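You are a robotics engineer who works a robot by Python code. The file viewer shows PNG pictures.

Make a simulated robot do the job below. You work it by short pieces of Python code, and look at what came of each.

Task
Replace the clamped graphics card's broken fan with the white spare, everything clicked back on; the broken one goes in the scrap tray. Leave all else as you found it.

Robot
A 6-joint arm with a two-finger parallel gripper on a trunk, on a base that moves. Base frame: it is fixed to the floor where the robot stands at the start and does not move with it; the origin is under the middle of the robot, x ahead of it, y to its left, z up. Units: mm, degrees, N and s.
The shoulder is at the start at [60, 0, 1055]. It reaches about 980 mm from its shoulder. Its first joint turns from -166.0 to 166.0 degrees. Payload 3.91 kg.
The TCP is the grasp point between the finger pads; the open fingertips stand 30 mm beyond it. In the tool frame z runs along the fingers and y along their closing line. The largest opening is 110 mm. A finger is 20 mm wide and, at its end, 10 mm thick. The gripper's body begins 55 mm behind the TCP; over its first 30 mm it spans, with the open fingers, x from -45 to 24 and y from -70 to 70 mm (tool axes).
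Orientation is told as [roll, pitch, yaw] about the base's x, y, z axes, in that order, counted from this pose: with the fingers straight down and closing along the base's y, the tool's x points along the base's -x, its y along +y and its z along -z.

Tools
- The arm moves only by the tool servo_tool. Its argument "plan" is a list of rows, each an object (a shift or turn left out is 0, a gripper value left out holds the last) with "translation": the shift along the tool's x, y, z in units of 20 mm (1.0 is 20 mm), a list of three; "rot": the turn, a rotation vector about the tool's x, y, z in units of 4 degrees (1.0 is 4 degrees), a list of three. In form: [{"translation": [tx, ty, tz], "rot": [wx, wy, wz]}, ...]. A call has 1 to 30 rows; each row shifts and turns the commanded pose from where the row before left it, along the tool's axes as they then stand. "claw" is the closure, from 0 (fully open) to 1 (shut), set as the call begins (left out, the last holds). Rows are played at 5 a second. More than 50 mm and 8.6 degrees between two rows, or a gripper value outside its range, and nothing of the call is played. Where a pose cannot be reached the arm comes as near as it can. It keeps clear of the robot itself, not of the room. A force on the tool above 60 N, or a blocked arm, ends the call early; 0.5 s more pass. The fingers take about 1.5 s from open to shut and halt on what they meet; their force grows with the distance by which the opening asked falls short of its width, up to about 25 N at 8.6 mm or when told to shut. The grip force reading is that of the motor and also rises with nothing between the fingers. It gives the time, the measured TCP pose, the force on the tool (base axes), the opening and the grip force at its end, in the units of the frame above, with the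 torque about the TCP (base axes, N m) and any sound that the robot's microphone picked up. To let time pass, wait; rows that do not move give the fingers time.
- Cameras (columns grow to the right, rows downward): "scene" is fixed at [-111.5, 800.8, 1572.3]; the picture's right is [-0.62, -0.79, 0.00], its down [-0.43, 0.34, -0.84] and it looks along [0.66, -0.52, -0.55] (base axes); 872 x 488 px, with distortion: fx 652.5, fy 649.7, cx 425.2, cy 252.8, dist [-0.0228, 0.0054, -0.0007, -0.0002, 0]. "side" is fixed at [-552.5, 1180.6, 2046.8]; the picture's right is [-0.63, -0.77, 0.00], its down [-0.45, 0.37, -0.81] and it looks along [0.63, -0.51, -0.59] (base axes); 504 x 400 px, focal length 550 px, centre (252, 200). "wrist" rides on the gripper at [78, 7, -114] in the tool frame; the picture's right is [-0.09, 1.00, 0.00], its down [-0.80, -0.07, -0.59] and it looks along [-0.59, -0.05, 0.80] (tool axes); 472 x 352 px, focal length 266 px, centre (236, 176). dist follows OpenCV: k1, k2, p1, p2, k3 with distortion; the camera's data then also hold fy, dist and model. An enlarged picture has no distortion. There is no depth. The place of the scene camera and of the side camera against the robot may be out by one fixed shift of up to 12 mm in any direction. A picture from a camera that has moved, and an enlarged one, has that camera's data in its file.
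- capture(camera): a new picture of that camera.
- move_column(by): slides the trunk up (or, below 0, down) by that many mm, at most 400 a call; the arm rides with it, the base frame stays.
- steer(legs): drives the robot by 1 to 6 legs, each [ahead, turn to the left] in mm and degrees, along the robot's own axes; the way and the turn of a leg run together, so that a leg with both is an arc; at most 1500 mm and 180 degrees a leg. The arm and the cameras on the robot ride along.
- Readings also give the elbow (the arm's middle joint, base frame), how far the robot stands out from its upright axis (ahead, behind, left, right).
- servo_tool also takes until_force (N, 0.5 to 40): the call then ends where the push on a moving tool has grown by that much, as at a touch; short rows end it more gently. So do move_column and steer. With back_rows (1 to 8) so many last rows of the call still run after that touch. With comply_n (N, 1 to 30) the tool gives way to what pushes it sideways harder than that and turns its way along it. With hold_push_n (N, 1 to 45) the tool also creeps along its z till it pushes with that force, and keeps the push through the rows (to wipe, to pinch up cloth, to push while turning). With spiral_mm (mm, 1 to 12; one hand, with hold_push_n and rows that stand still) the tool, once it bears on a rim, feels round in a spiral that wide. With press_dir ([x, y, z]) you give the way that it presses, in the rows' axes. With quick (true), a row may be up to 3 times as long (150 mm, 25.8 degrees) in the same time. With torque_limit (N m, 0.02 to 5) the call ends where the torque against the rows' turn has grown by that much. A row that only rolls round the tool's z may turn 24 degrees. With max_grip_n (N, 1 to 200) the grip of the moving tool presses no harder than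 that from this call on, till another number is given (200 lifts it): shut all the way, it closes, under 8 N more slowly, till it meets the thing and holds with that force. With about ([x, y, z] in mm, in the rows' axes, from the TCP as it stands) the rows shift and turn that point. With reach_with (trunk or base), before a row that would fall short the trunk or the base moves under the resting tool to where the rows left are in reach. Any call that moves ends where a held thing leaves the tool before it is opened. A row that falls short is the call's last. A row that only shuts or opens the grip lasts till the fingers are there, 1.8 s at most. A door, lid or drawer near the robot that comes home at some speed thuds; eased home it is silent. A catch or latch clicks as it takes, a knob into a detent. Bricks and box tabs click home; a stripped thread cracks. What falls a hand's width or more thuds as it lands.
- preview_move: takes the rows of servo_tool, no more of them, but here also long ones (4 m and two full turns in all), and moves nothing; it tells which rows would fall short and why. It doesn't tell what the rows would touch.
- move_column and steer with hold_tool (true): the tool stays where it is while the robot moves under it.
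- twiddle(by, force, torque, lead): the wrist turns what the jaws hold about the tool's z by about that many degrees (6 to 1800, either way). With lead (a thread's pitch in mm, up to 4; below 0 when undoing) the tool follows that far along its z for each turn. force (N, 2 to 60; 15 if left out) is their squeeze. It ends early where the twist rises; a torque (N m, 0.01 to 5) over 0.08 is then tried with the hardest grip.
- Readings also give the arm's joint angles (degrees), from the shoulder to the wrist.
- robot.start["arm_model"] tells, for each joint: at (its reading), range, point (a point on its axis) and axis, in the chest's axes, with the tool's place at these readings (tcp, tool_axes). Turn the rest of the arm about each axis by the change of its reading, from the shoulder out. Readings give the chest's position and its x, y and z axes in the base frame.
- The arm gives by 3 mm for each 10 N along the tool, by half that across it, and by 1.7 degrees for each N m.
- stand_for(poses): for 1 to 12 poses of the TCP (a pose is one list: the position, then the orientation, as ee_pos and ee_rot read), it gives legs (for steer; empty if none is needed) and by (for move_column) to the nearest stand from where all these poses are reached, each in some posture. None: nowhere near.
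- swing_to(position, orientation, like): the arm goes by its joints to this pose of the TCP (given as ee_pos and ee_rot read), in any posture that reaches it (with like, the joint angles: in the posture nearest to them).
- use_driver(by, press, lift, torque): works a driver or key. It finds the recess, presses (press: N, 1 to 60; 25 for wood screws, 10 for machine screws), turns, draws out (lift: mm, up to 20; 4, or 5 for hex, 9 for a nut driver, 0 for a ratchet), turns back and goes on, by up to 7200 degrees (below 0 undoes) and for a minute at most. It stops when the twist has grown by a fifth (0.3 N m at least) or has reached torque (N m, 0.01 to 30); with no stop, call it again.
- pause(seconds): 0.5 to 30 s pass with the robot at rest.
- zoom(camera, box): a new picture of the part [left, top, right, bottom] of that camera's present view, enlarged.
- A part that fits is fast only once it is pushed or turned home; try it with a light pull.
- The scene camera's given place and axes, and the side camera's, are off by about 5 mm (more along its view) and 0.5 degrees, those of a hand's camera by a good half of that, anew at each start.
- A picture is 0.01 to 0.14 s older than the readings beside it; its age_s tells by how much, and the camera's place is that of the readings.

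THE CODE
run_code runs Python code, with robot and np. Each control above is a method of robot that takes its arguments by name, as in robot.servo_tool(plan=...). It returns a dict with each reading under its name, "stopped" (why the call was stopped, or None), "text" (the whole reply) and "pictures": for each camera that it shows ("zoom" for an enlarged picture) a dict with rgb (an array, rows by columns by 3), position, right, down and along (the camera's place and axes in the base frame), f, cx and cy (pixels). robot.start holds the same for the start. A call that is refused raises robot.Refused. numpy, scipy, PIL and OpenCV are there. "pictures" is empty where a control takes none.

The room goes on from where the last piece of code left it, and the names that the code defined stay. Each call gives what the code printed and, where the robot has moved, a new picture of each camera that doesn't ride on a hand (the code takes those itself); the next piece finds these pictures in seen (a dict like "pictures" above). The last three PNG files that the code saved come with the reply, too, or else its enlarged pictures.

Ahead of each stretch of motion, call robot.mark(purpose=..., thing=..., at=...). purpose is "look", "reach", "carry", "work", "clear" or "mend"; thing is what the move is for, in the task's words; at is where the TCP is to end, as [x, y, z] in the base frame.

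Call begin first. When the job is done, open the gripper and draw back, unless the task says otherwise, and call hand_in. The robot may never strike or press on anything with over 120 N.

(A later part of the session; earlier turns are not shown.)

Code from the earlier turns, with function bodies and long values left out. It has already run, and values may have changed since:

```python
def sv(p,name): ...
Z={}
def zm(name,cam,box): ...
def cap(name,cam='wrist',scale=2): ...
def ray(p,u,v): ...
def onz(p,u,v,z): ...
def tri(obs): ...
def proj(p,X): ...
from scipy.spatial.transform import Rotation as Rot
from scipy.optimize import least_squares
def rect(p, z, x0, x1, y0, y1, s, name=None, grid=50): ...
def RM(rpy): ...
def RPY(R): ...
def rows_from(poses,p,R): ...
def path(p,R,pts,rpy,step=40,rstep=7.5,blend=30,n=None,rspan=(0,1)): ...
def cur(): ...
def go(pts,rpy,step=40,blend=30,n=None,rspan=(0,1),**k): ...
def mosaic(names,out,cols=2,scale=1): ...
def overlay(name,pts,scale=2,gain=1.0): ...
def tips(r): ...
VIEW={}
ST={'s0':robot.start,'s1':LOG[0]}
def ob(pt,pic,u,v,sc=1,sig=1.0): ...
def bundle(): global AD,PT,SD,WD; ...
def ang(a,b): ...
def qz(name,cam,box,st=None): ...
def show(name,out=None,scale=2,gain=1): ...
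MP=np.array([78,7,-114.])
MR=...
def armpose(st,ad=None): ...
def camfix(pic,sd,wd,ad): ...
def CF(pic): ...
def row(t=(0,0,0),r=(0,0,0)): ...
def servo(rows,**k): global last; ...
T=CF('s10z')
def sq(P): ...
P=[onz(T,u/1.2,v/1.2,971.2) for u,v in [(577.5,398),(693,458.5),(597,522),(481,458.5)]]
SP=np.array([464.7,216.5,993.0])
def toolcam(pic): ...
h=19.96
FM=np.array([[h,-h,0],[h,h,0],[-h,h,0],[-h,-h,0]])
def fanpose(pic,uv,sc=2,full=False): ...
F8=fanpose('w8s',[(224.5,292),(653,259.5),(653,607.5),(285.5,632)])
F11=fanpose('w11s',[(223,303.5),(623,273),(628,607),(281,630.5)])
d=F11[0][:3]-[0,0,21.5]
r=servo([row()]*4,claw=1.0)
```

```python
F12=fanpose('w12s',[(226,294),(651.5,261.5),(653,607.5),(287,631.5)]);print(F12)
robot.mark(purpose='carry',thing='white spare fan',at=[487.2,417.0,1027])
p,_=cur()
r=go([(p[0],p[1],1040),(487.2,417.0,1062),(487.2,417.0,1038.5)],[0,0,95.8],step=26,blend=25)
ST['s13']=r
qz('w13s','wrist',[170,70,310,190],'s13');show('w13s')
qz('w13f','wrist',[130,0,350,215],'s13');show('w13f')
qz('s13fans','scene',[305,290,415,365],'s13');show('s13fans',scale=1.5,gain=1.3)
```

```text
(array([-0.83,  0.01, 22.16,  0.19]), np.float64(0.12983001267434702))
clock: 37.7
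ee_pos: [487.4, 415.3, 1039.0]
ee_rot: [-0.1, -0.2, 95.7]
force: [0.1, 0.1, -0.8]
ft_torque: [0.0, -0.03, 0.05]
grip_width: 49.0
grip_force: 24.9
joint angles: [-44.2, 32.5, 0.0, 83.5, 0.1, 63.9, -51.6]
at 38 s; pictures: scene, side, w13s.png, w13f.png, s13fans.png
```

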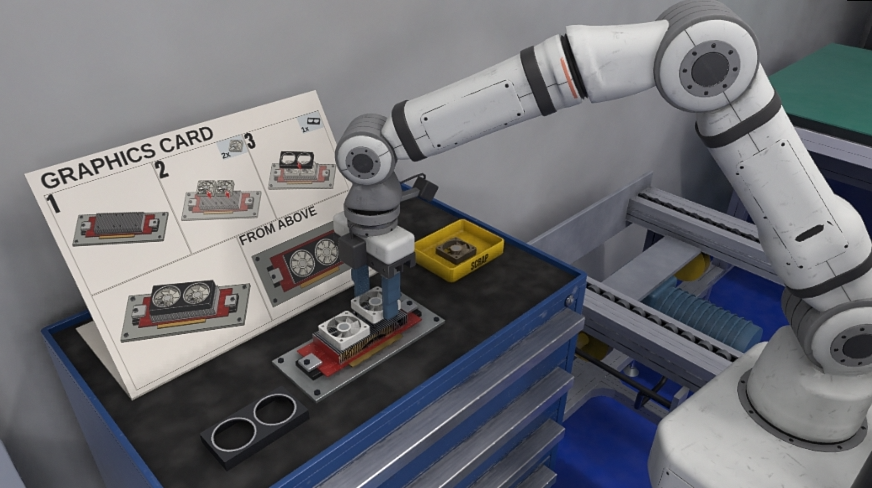

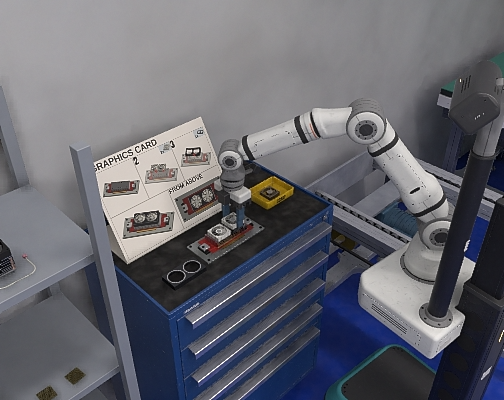

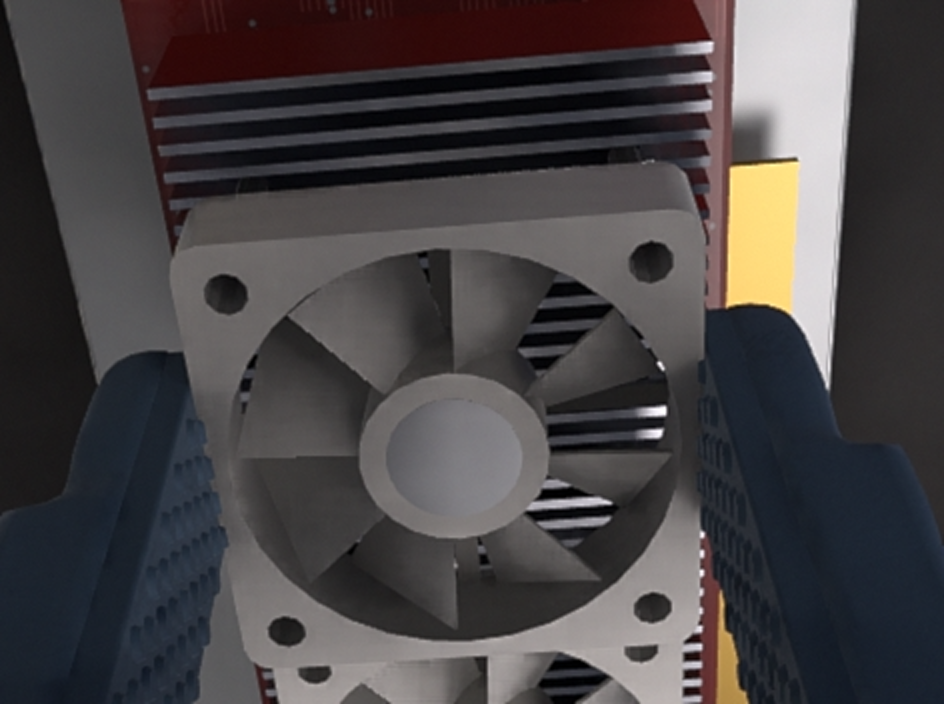

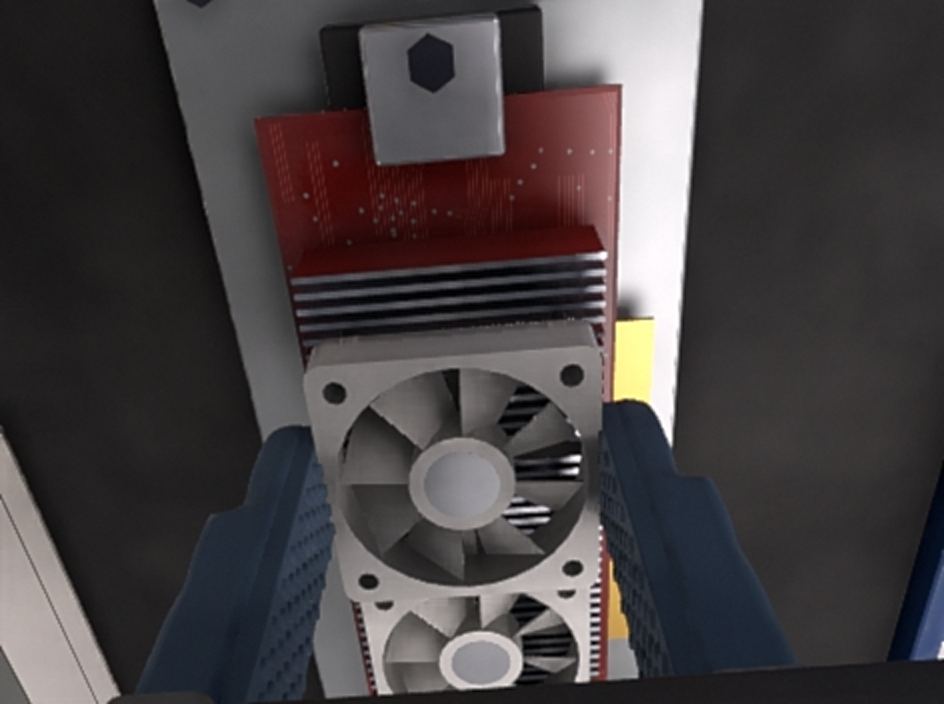

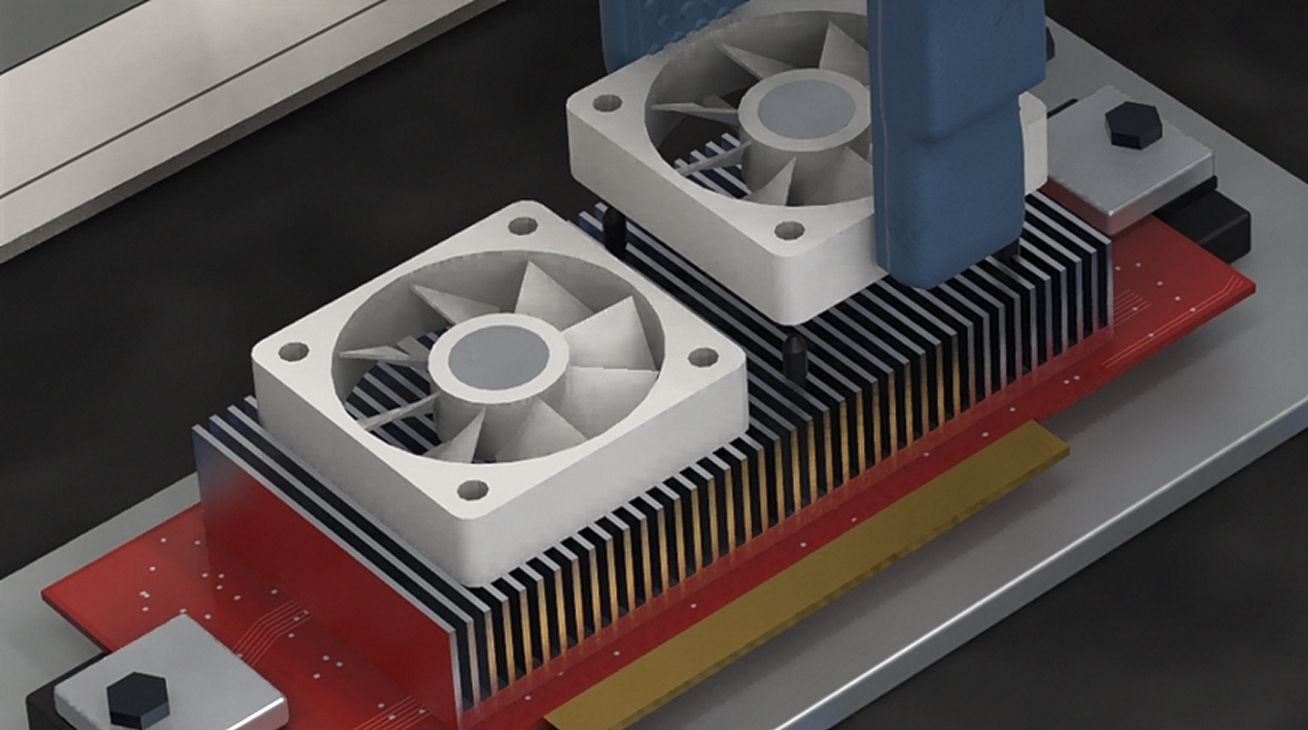

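```python
def locate(st,obs,held=()):
    def f(x):
        ad={st:x};r=[]
        for n,pic,u,v,sc in obs: r+=list(proj(camfix(pic,SD,WD,ad),PT[n])-[u/sc,v/sc])
        e,R=armpose(st,ad)
        for loc,pic,u,v,sc in held: r+=list(proj(CF(pic),e+R@loc)-[u/sc,v/sc])
        return np.r_[np.array(r)/.5,x[:3]/.9,x[3:]/.07]
    s=least_squares(f,np.zeros(6));AD[st]=s.x;print(s.x,np.round(s.fun*.5,1));return armpose(st)
def fanloc(F): return Rot.from_rotvec([0,0,F[0][3]],degrees=True).apply(FM)+F[0][:3]
L=fanloc(F12)
e,R=locate('s13',[('c2','w13f',431,63,2),('c3','w13f',621.5,85,2),('pcb2','w13f',254,118,2),('hs2','w13s',713,41,2),('g0','w13s',798,161,2),('fw0','w13s',315,671,2),('fw1','w13s',641,651,2),('hubW','w13f',481,662,2)],
  [(L[2],'s13fans',789.5,230.5,1.5),(L[3],'s13fans',607,103,1.5)])
seat=np.mean([PT['fb%d'%i] for i in range(4)],0)
c=e+R@F12[0][:3];print(c,seat,seat-c,RPY(R),sq([e+R@l for l in L]))
print(R.T@(seat-c))
```

```text
[-0.27  0.85  1.42  0.04  0.01  0.01] [ 0.3  0.2  0.3 -0.3  0.1  0.8 -0.1  0.7 -0.6  0.6 -0.4 -0.5  0.3 -1.
  0.4  0.5 -0.5  0.6 -0.2 -0.2 -0.2  0.5  0.8  0.3  0.   0.1]
[ 487.06  417.07 1018.25] [ 487.12  417.22 1005.09] [  0.06   0.15 -13.16] [-0.1  -0.24 95.71] (array([ 487.06,  417.07, 1018.25]), np.float64(95.51924621523773), [39.92, 39.92, 39.92, 39.92])
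[-0.09 -0.05 13.16]
at 38 s; pictures: none, as the robot has not moved
```

```python
robot.mark(purpose='work',thing='white spare fan',at=[487.1,416.3,1027])
r=servo([row((0,0,2))]*4+[row((0,0,1.2))]*11,until_force=14)
ST['s14']=r
qz('w14s','wrist',[170,70,310,190],'s14');show('w14s')
qz('s14fans','scene',[305,290,415,365],'s14');show('s14fans',scale=1.5,gain=1.3)
```

```text
clock: 41.0
ee_pos: [487.3, 416.2, 1028.3]
ee_rot: [-0.1, 0.1, 95.8]
force: [-2.7, -1.8, 1.1]
ft_torque: [-0.06, -0.04, 0.0]
grip_width: 49.0
grip_force: 24.6
joint angles: [-44.2, 33.2, 0.0, 84.2, 0.0, 62.5, -51.5]
heard: snap
stopped in row 14: the force on the tool changed by as much as was asked; the commanded pose now lies on the row's line, as far along as the tool got
at 41 s; pictures: scene, side, w14s.png, s14fans.png
```

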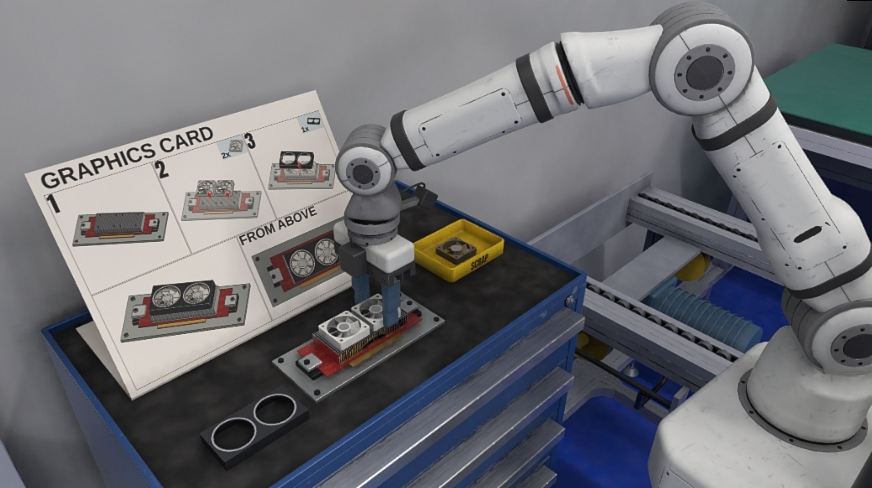

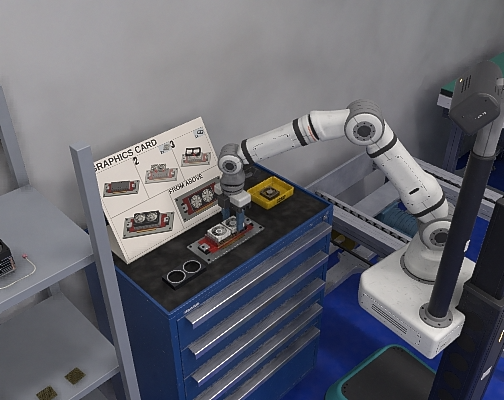

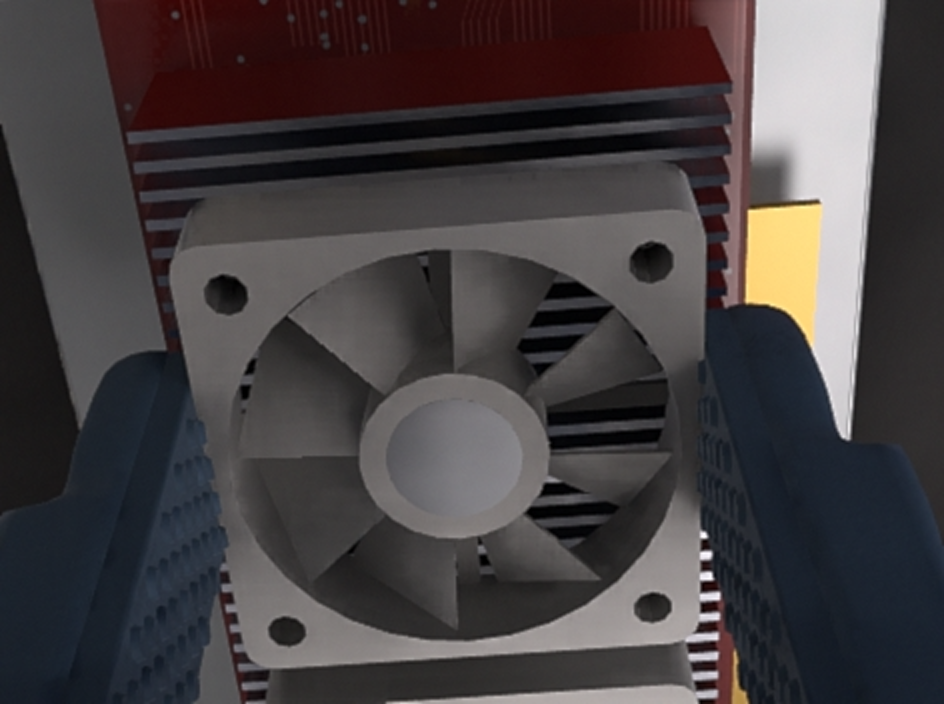

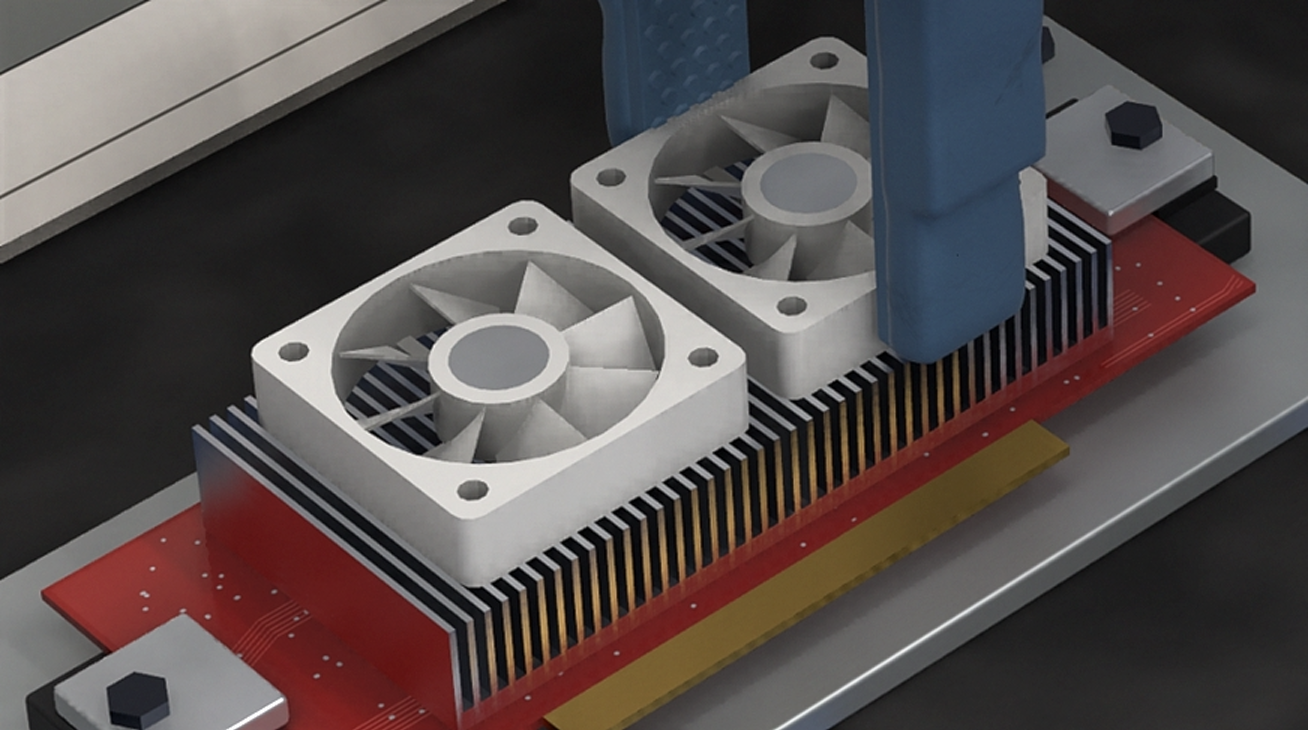

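```python
r=servo([row((0,0,-0.7)),row((0,0,-0.7)),row(),row(),row()])
qz('s15fans','scene',[305,290,415,365]);show('s15fans',scale=1.5,gain=1.3)
```

```text
clock: 42.1
ee_pos: [487.3, 416.2, 1028.3]
ee_rot: [-0.1, 0.0, 95.8]
force: [-1.4, 0.1, -2.1]
mean force: [-0.85, -0.5, -2.19]
ft_torque: [-0.1, -0.05, -0.01]
grip_width: 49.0
grip_force: 24.6
joint angles: [-44.2, 33.1, 0.0, 84.4, 0.0, 62.3, -51.5]
at 42 s; pictures: scene, side, s15fans.png
```

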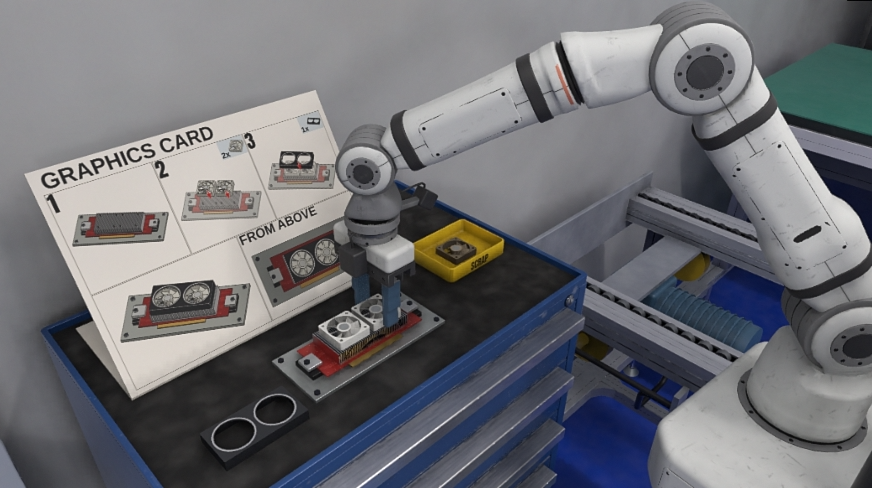

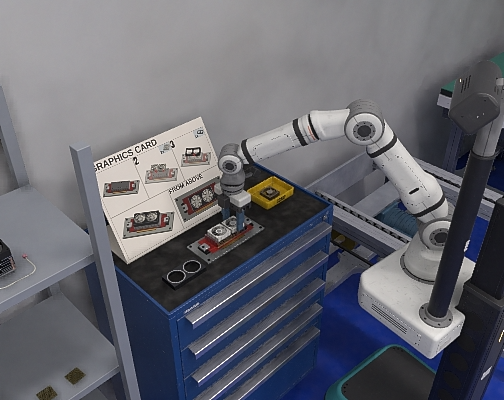

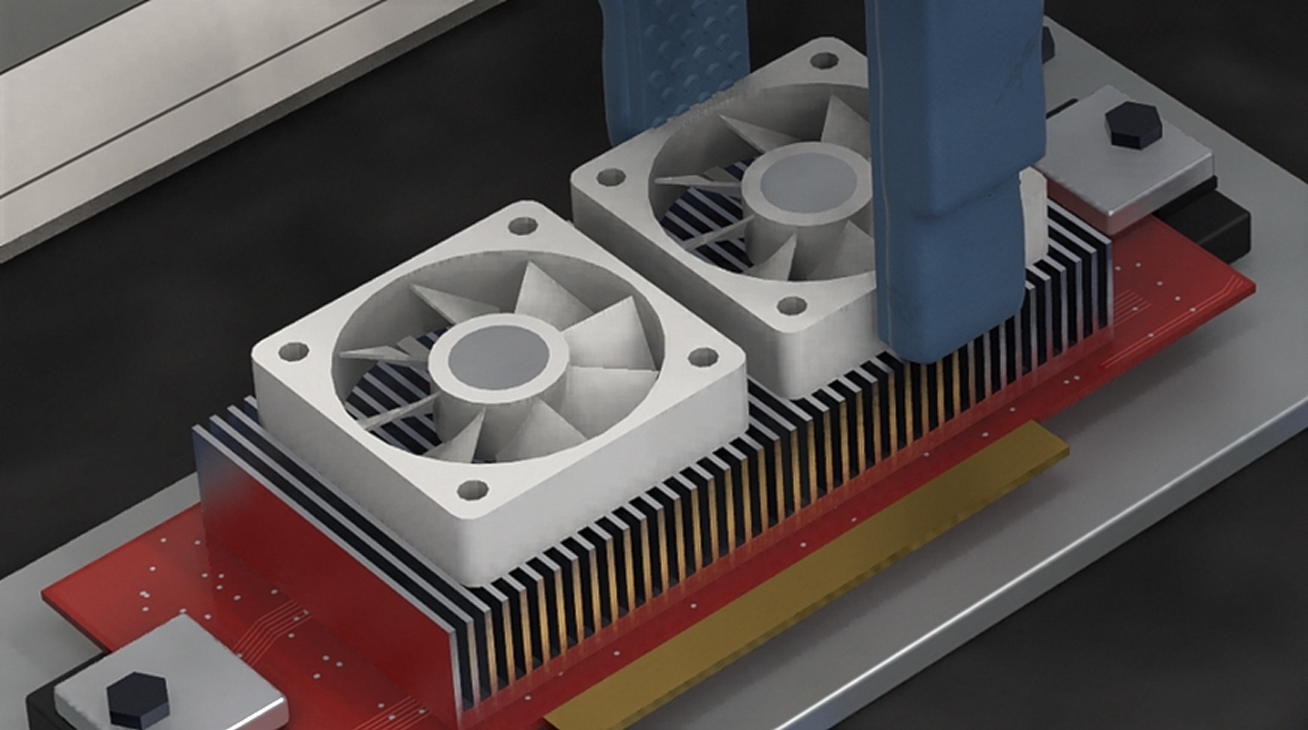

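```python
robot.mark(purpose='clear',thing='white spare fan',at=[487,416,1028])
r=servo([row()],claw=0.35)
if 'pop' not in r['text']:
    robot.mark(purpose='reach',thing='graphics card shroud',at=[430.8,631.5,992.6])
    p,_=cur()
    r=go([(p[0],p[1],1060),(430.8,631.5,1052),(430.8,631.5,1010)],[0,0,95.9],step=28,blend=26)
    ST['s16']=r
    qz('w16s','wrist',[150,15,330,215],'s16');show('w16s')
    show('w6s')
    qz('s16fans','scene',[305,290,415,365]);show('s16fans',scale=1.5,gain=1.3)
```

```text
clock: 42.9
ee_pos: [487.0, 416.3, 1028.2]
ee_rot: [-0.1, 0.0, 95.8]
force: [-0.1, -0.4, -0.9]
mean force: [-0.33, -0.05, -0.99]
ft_torque: [0.02, -0.01, -0.01]
grip_width: 71.9
grip_force: 0.1
joint angles: [-44.2, 33.1, 0.0, 84.3, 0.0, 62.5, -51.5]
clock: 46.0
ee_pos: [432.2, 631.2, 1010.8]
ee_rot: [0.4, -0.3, 95.7]
force: [0.3, -0.3, -0.2]
ft_torque: [0.02, -0.02, -0.01]
grip_width: 71.9
grip_force: 0.1
joint angles: [-59.3, 58.5, 0.0, 39.8, 0.4, 81.6, -36.5]
at 46 s; pictures: scene, side, w16s.png, w6s.png, s16fans.png
```

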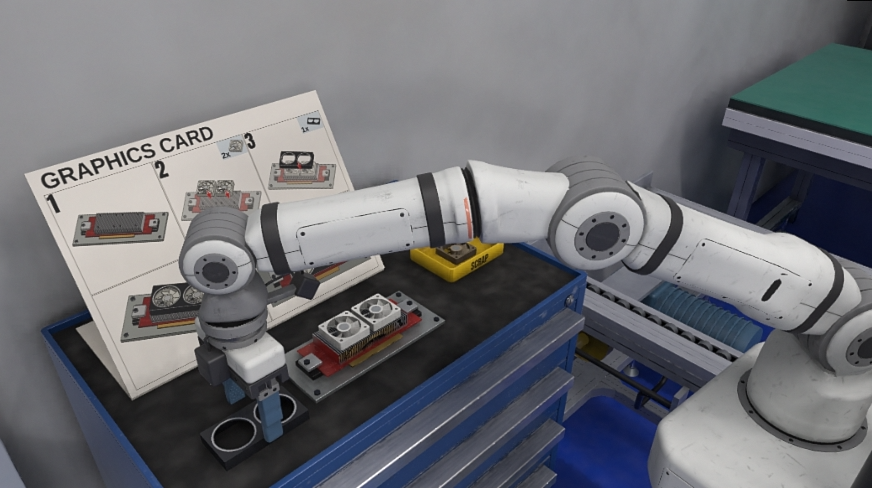

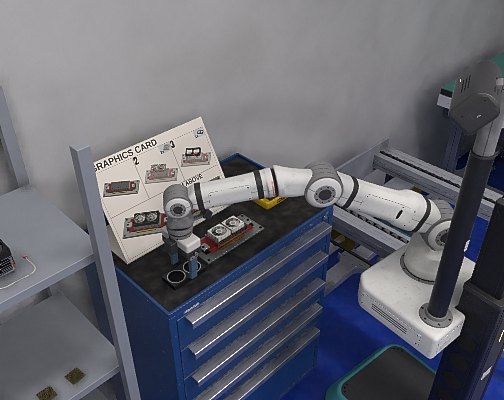

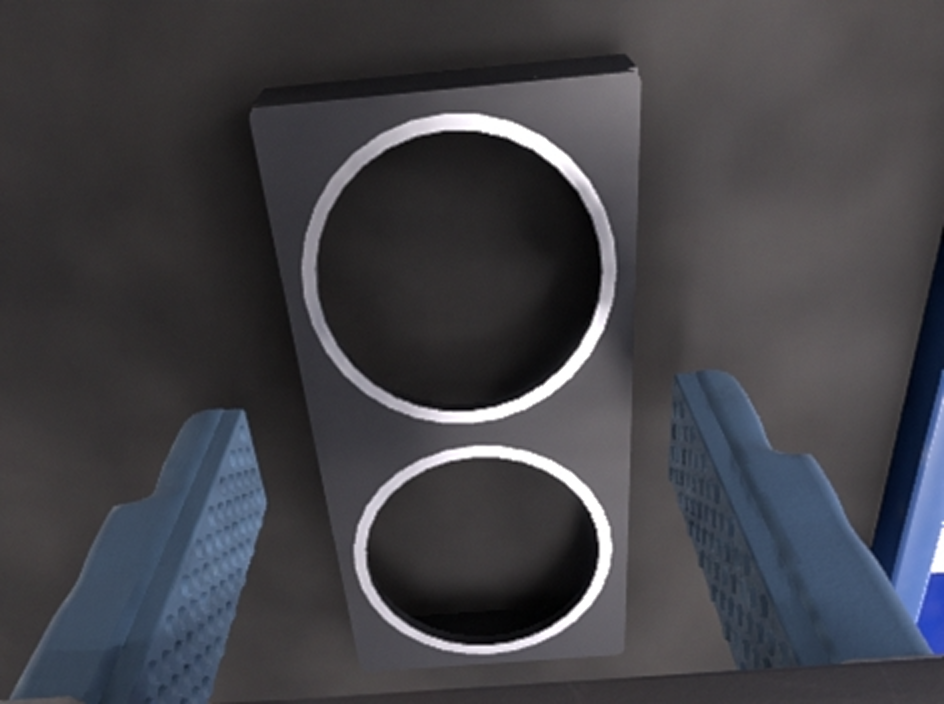

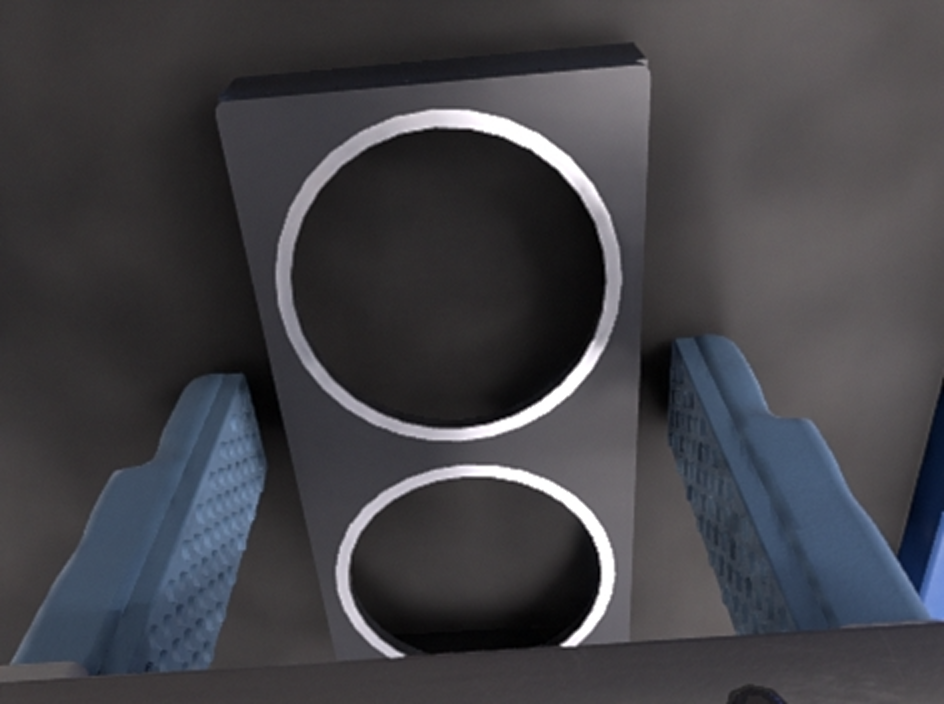

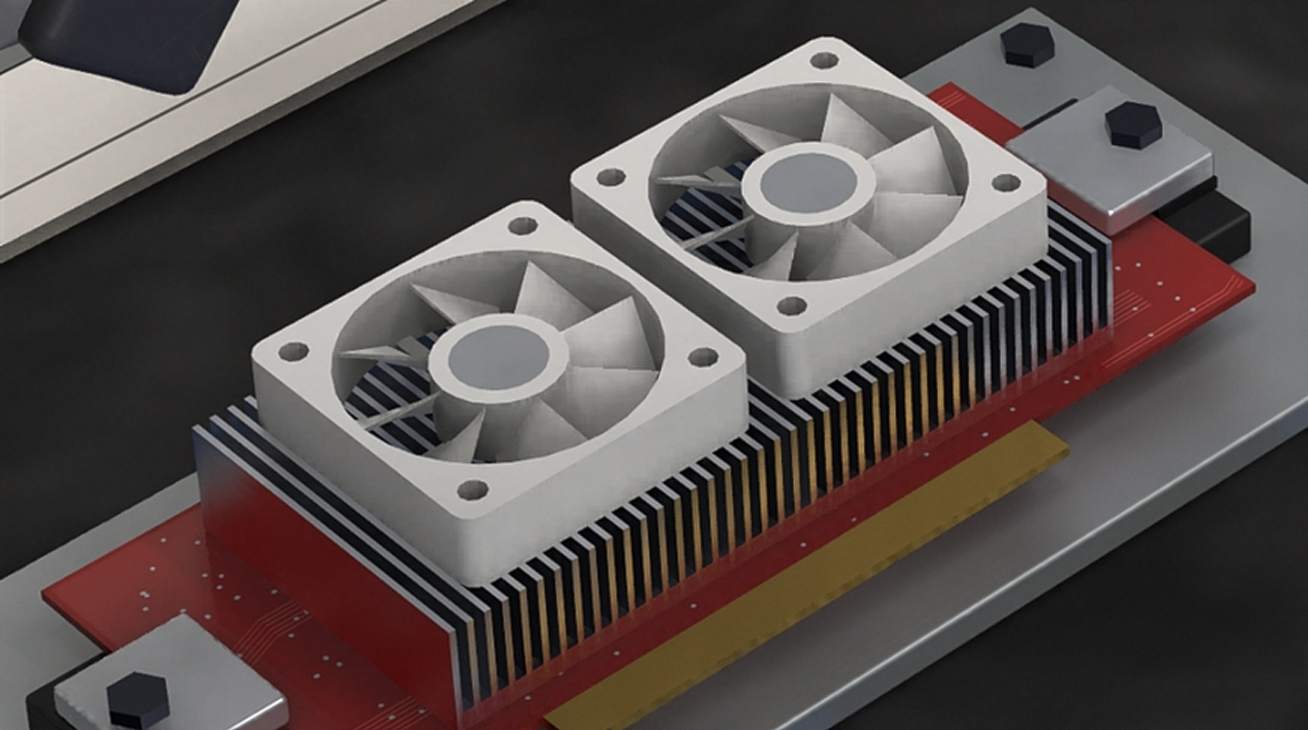

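```python
from scipy.ndimage import map_coordinates,gaussian_filter1d
def ringfit(pic,x0,cam=None,rad=24.9,free_r=False,tilt=False,vmax=318,sep=27.83):
    c=cam or toolcam(pic);g=Z[pic]['rgb'].astype(float).mean(2);x=np.r_[x0,0,0,rad].astype(float)
    def RR(x): return Rot.from_rotvec([x[4],x[5],x[3]],degrees=True).as_matrix()
    for it,w in enumerate((2.2,1.2,.7,.6)):
        E=[]
        for s in (1,-1):
            for a in np.radians(np.arange(0,360,4)):
                rr=x[6]+np.linspace(-w,w,61)
                P=np.stack([s*sep+rr*np.cos(a),rr*np.sin(a),0*rr],1)@RR(x).T+x[:3];uv=proj(c,P)
                if uv[:,1].max()>vmax or uv.min()<1: continue
                gr=gaussian_filter1d(map_coordinates(g,[uv[:,1]-.5,uv[:,0]-.5],order=1),3,order=1);k=gr.argmin()
                if 2<k<58 and gr[k]*30/w<-40: E.append((s,uv[k]))
        S=np.array([e[0] for e in E]);D=np.array([ray(c,*e[1])[1] for e in E]);o=np.array(c['position'])
        idx=[0,1,2,3]+([4,5] if tilt else [])+([6] if free_r else [])
        def f(y):
            xx=x.copy();xx[idx]=y;Q=RR(xx);oo=Q.T@(o-xx[:3]);dd=D@Q;P=oo-dd*(oo[2]/dd[:,2:3])
            return np.hypot(P[:,0]-S*sep,P[:,1])-xx[6]
        s_=least_squares(f,x[idx],loss='cauchy',f_scale=.15);x[idx]=s_.x
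    return x,len(E),round(float(np.median(np.abs(s_.fun))),3)
for n in ['w3s','w5s','w6s']:
    print(n,ringfit(n,[-1.5,0,17.3,0],free_r=True))
print(ringfit('w16s',[-1.5,1.5,35,0],free_r=True,vmax=335))
```

```text
w3s (array([-1.9 ,  0.01, 18.1 ,  0.2 ,  0.  ,  0.  , 25.42]), 151, 0.045)
w5s (array([-1.88,  0.02, 18.08,  0.19,  0.  ,  0.  , 25.42]), 151, 0.043)
w6s (array([-1.84,  0.25, 18.17,  0.2 ,  0.  ,  0.  , 25.42]), 151, 0.044)
(array([-1.69,  1.97, 36.07, -0.04,  0.  ,  0.  , 25.46]), 180, 0.059)
at 46 s; pictures: none, as the robot has not moved
```

```python
d=np.array([-0.8,1.9,18.0])
r=servo([row((d[0]*.4,d[1]*.4,d[2]*.25)),row((d[0]*.4,d[1]*.4,d[2]*.35)),row((d[0]*.2,d[1]*.2,d[2]*.27)),row((0,0,d[2]*.13))])
r=servo([row()]*4,claw=1.0)
ST['s17']=r
qz('w17s','wrist',[150,25,330,225],'s17')
G=ringfit('w17s',[-1.2,0,18,0],rad=25.42);print(G)
G3=ringfit('w3s',[-1.9,0,18,0],rad=25.42)[0]
e3,R3=armpose('s3');SEAT=e3+R3@G3[:3];SYAW=RPY(R3)[2]-G3[3];print(SEAT,SYAW,(PT['hubB']+PT['hubW'])/2)
if 55.5<r['grip_width']<57.5 and G[1]>120 and G[2]<.1:
    yaw=SYAW+G[0][3];tg=SEAT-RM([0,0,yaw])@G[0][:3];print(tg,yaw)
    robot.mark(purpose='carry',thing='graphics card shroud',at=tg.tolist())
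    p,_=cur()
    r=go([(p[0],p[1],1058),tg+[0,0,38],tg+[0,0,19]],[0,0,yaw],step=26,blend=22)
    ST['s18']=r
    qz('w18s','wrist',[150,25,330,225],'s18');show('w18s')
    qz('w18f','wrist',[130,0,350,215],'s18');show('w18f')
    qz('s18z','scene',[300,280,420,370],'s18');show('s18z',scale=1.3,gain=1.5)
```

```text
clock: 47.3
ee_pos: [428.1, 633.2, 992.1]
ee_rot: [0.3, -0.3, 95.7]
force: [-0.3, 0.2, 0.8]
ft_torque: [-0.02, 0.04, -0.02]
grip_width: 71.9
grip_force: 0.1
joint angles: [-59.6, 58.6, 0.0, 42.2, 0.4, 79.1, -36.2]
clock: 48.6
ee_pos: [428.0, 633.1, 992.5]
ee_rot: [0.4, -0.3, 95.7]
force: [-0.1, 0.0, -0.3]
mean force: [0.17, 0.04, 0.35]
ft_torque: [0.03, 0.03, 0.02]
grip_width: 56.7
grip_force: 24.7
joint angles: [-59.6, 58.6, 0.0, 42.2, 0.4, 79.1, -36.2]
(array([ 0.66,  0.  , 19.33, -0.14,  0.  ,  0.  , 25.42]), 156, 0.046)
[ 484.3   445.16 1008.67] 95.69736641309703 [ 484.29  444.99 1004.65]
[ 484.24  445.81 1028.  ] 95.55378095424913
clock: 51.8
ee_pos: [487.7, 446.1, 1049.3]
ee_rot: [-0.2, 0.0, 95.7]
force: [-0.3, 0.7, -0.3]
ft_torque: [0.02, -0.02, -0.01]
grip_width: 56.7
grip_force: 24.3
joint angles: [-46.3, 35.1, 0.0, 77.3, -0.1, 67.5, -49.4]
at 52 s; pictures: scene, side, w18s.png, w18f.png, s18z.png
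```

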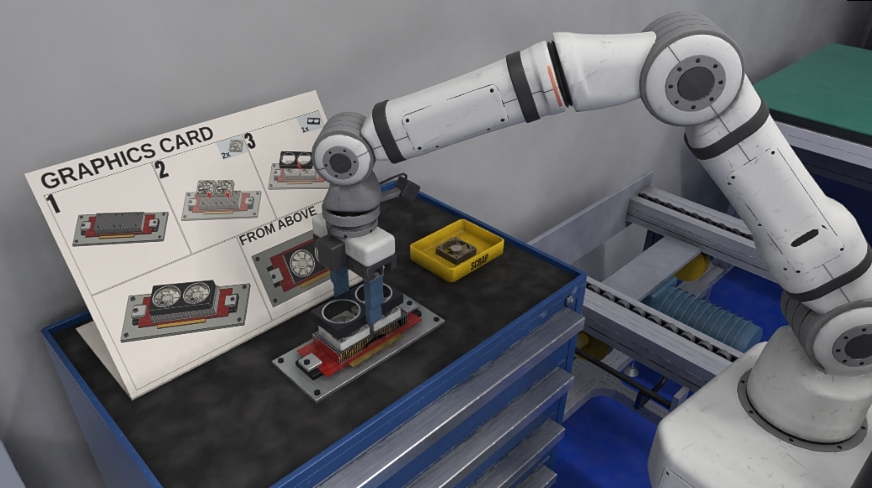

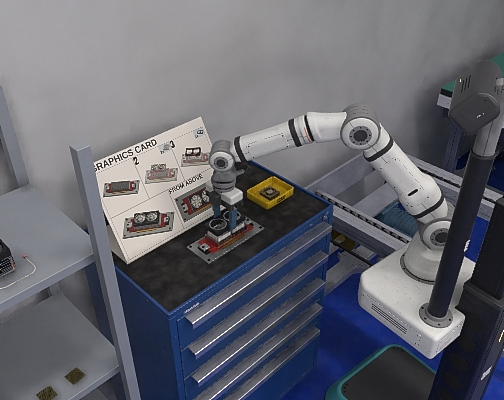

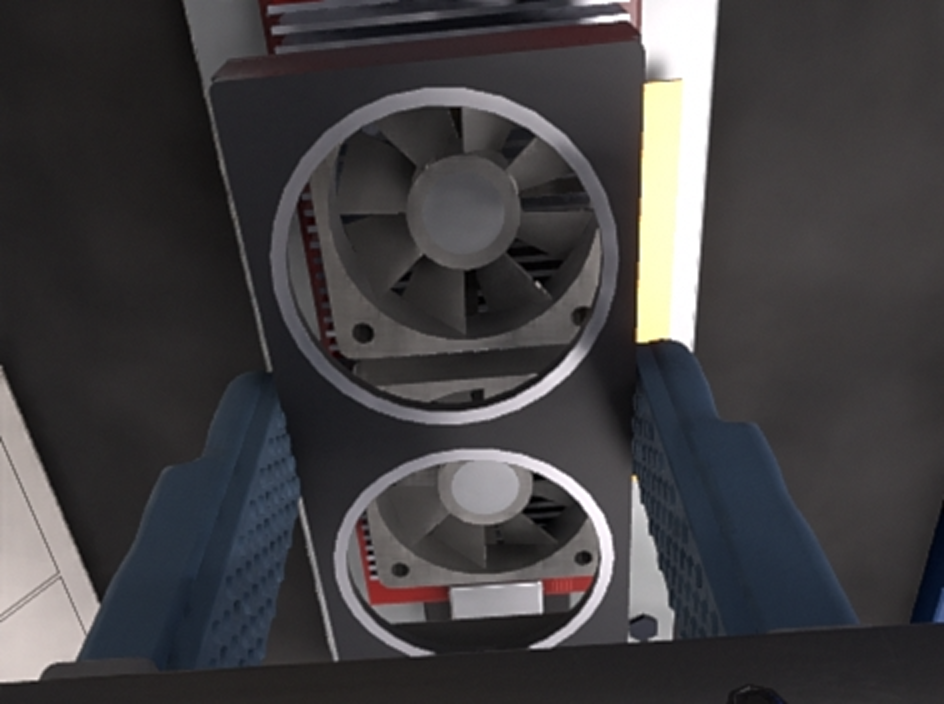

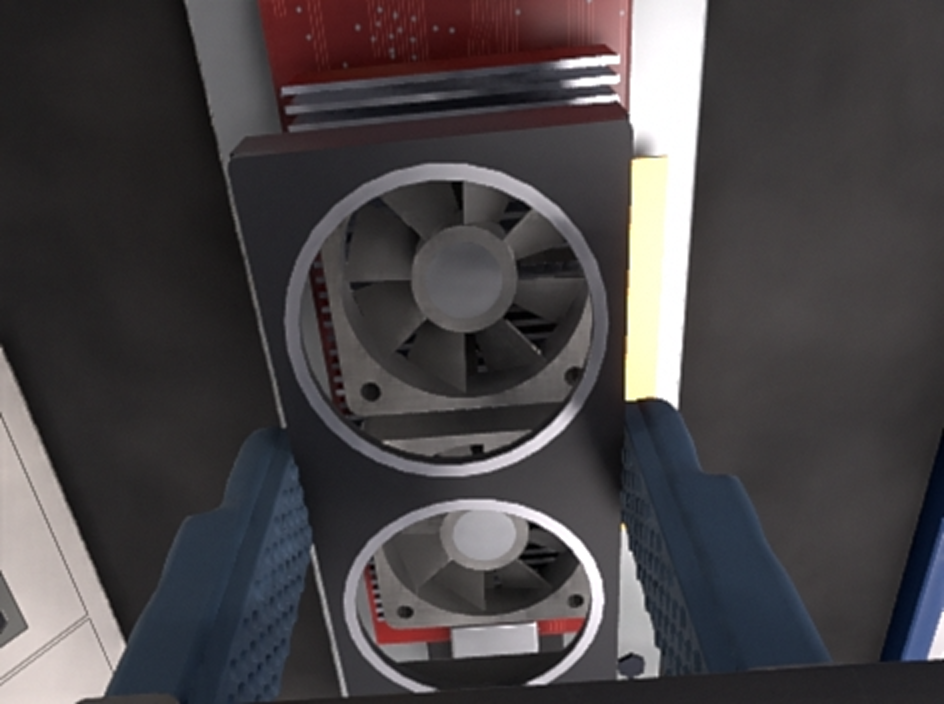

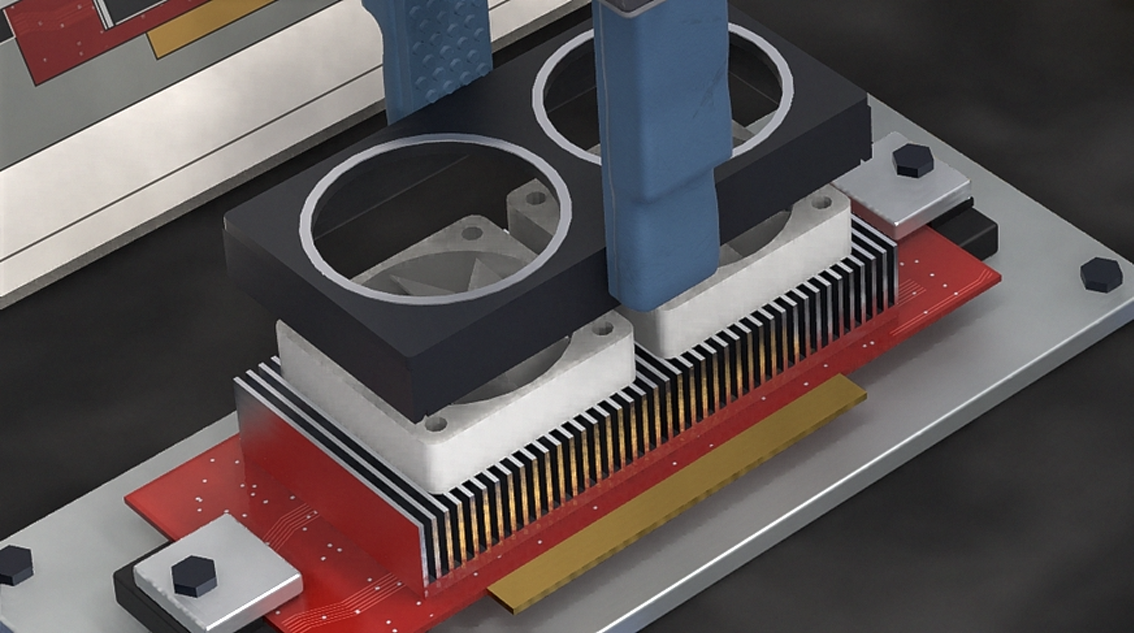

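```python
G=ringfit('w18s',G[0][:4],rad=25.42);print(G, ringfit('w18s',G[0][:4],rad=25.42,tilt=True), ringfit('w3s',G3[:4],rad=25.42,tilt=True))
e,R=locate('s18',[('hubB','w18s',463.5,212.5,2),('fb3','w18s',363,333,2),('fb2','w18s',582,316,2),('hubW','w18s',484.5,486.5,2),('g0','w18s',682,80,2),('pcb','w18s',372,605,2),('b5','w18s',643,630,2),('hs2','w18f',619,55,2)])
c=e+R@G[0][:3];print(c,SEAT-c,RPY(R),RPY(R)[2]-G[0][3],R.T@(SEAT-c))
def seatcam(pic):
    p=CF(pic);Q=RM([0,0,SYAW])
    for k in('right','down','along'): p[k]=Q.T@p[k]
    p['position']=Q.T@(p['position']-SEAT);return p
print('seated',ringfit('card2',[0,0,0,0],cam=seatcam('card2'),rad=25.42,vmax=480))
print('now',ringfit('s18z',np.r_[RM([0,0,SYAW]).T@(c-SEAT),0],cam=seatcam('s18z'),rad=25.42,vmax=480),RM([0,0,SYAW]).T@(c-SEAT))
```

```text
(array([ 0.64,  0.01, 19.31, -0.16,  0.  ,  0.  , 25.42]), 155, 0.043) (array([ 0.69,  0.03, 19.23, -0.15,  0.21,  0.22, 25.42]), 156, 0.042) (array([-1.87,  0.03, 18.06,  0.21,  0.23,  0.19, 25.42]), 151, 0.043)
[-0.75  0.22  0.33 -0.01 -0.01 -0.  ] [-0.1  0.6 -0.1 -0.1  0.1 -0.2  0.6 -0.1 -0.1  0.2 -0.9 -0.   0.5 -0.2
  0.1 -0.1 -0.4  0.1  0.2 -0.1 -0.1 -0. ]
[ 487.07  445.68 1030.31] [ -2.78  -0.52 -21.64] [-0.21  0.01 95.7 ] 95.85710552008867 [ 0.24  2.89 21.63]
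seated (array([-0.07,  0.44, -0.73,  0.09,  0.  ,  0.  , 25.42]), 180, 0.053)
now (array([ -2.17,   0.2 , -24.53,  -0.47,   0.  ,   0.  ,  25.42]), 151, 0.098) [ -0.24  -2.81 -21.64]
at 52 s; pictures: none, as the robot has not moved
```

```python
r=servo([row((0.12,1.5,2.5),(0,0,.08)),row((0.12,1.4,3),(0,0,.08)),row((0,0,1.5))])
ST['s19']=r
qz('w19s','wrist',[150,25,330,225],'s19');show('w19s',gain=1.3)
qz('w19f','wrist',[130,0,350,215],'s19');show('w19f')
qz('s19z','scene',[300,280,420,370],'s19');show('s19z',scale=1.3,gain=1.5)
```

```text
clock: 52.8
ee_pos: [482.8, 444.5, 1041.9]
ee_rot: [-0.2, 0.0, 95.7]
force: [0.1, 0.2, 0.2]
ft_torque: [-0.01, 0.01, -0.01]
grip_width: 56.7
grip_force: 24.9
joint angles: [-46.4, 34.8, 0.0, 78.9, -0.1, 66.1, -49.3]
at 53 s; pictures: scene, side, w19s.png, w19f.png, s19z.png
```

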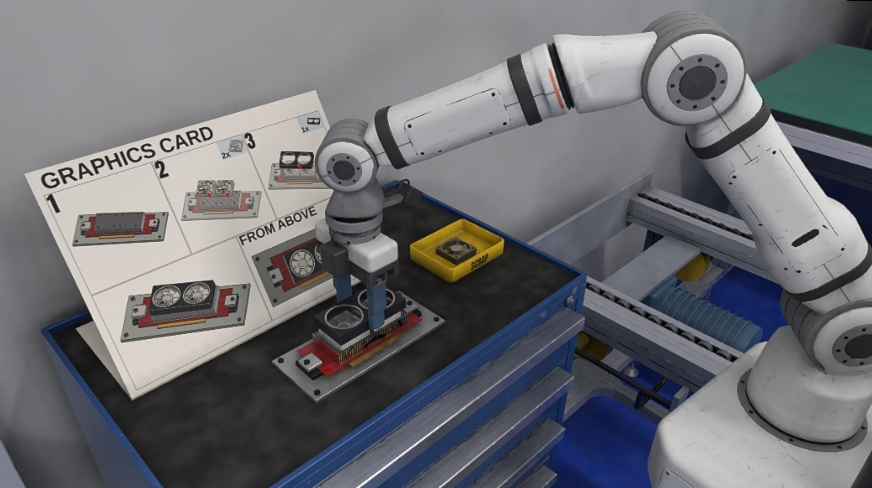

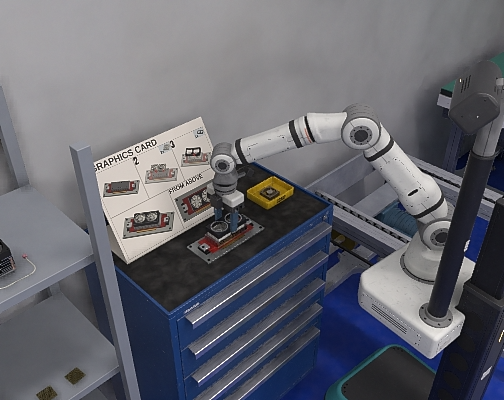

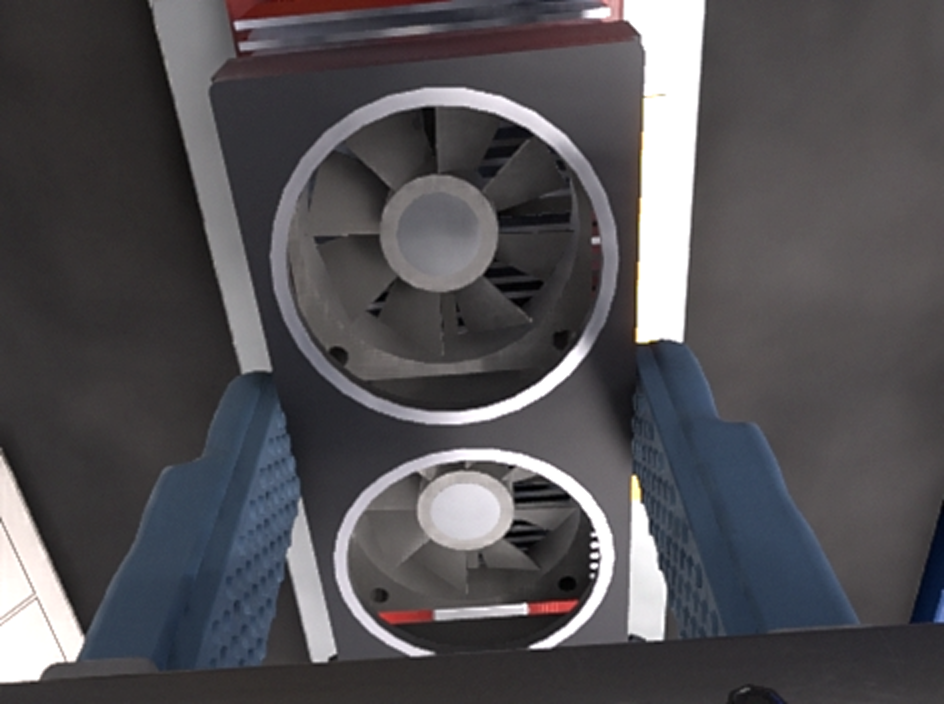

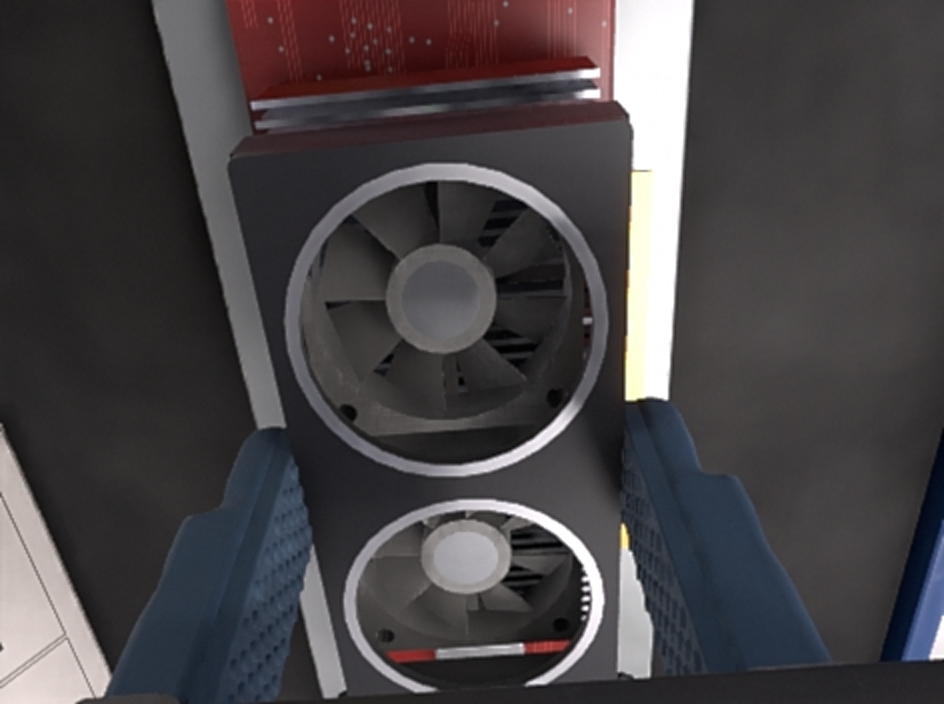

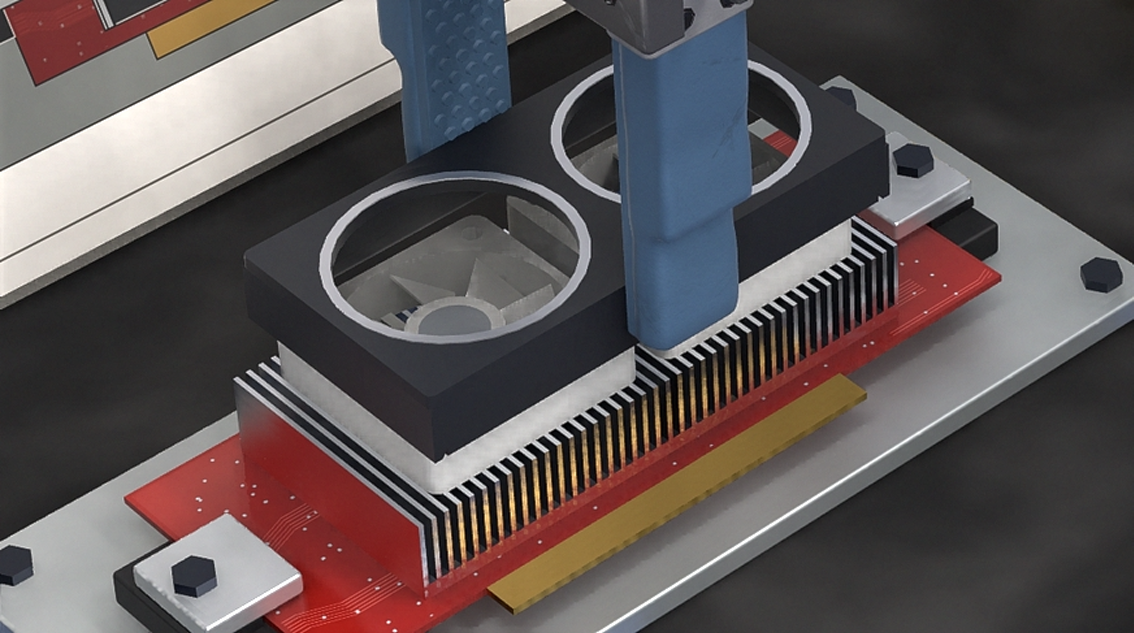

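```python
e,R=locate('s19',[('hubB','w19s',439.5,235,2),('fb3','w19s',338,355.5,2),('fb2','w19s',562,339.5,2),('hubW','w19s',466,511.5,2),('g0','w19f',652,171,2),('hs2','w19f',599,68,2)])
c=e+R@G[0][:3];print(c,SEAT-c,RPY(R),RPY(R)[2]-G[0][3],R.T@(SEAT-c))
print('now',ringfit('s19z',np.r_[RM([0,0,SYAW]).T@(c-SEAT)+[-.07,.44,-.73],0],cam=seatcam('s19z'),rad=25.42,vmax=480),RM([0,0,SYAW]).T@(c-SEAT))
```

```text
[ 0.12  0.51  0.71 -0.01  0.   -0.01] [-0.4  0.1 -0.5  0.3  0.3 -0.4  0.  -0.2  0.1 -0.   0.4  0.3  0.1  0.3
  0.4 -0.   0.  -0.1]
[ 483.04  444.38 1023.3 ] [  1.25   0.78 -14.63] [-0.2   0.01 95.69] 95.84972551825553 [-0.66 -1.27 14.63]
now (array([ -1.3 ,   4.2 , -17.23,  -0.41,   0.  ,   0.  ,  25.42]), 152, 0.097) [  0.66   1.32 -14.63]
at 53 s; pictures: none, as the robot has not moved
```

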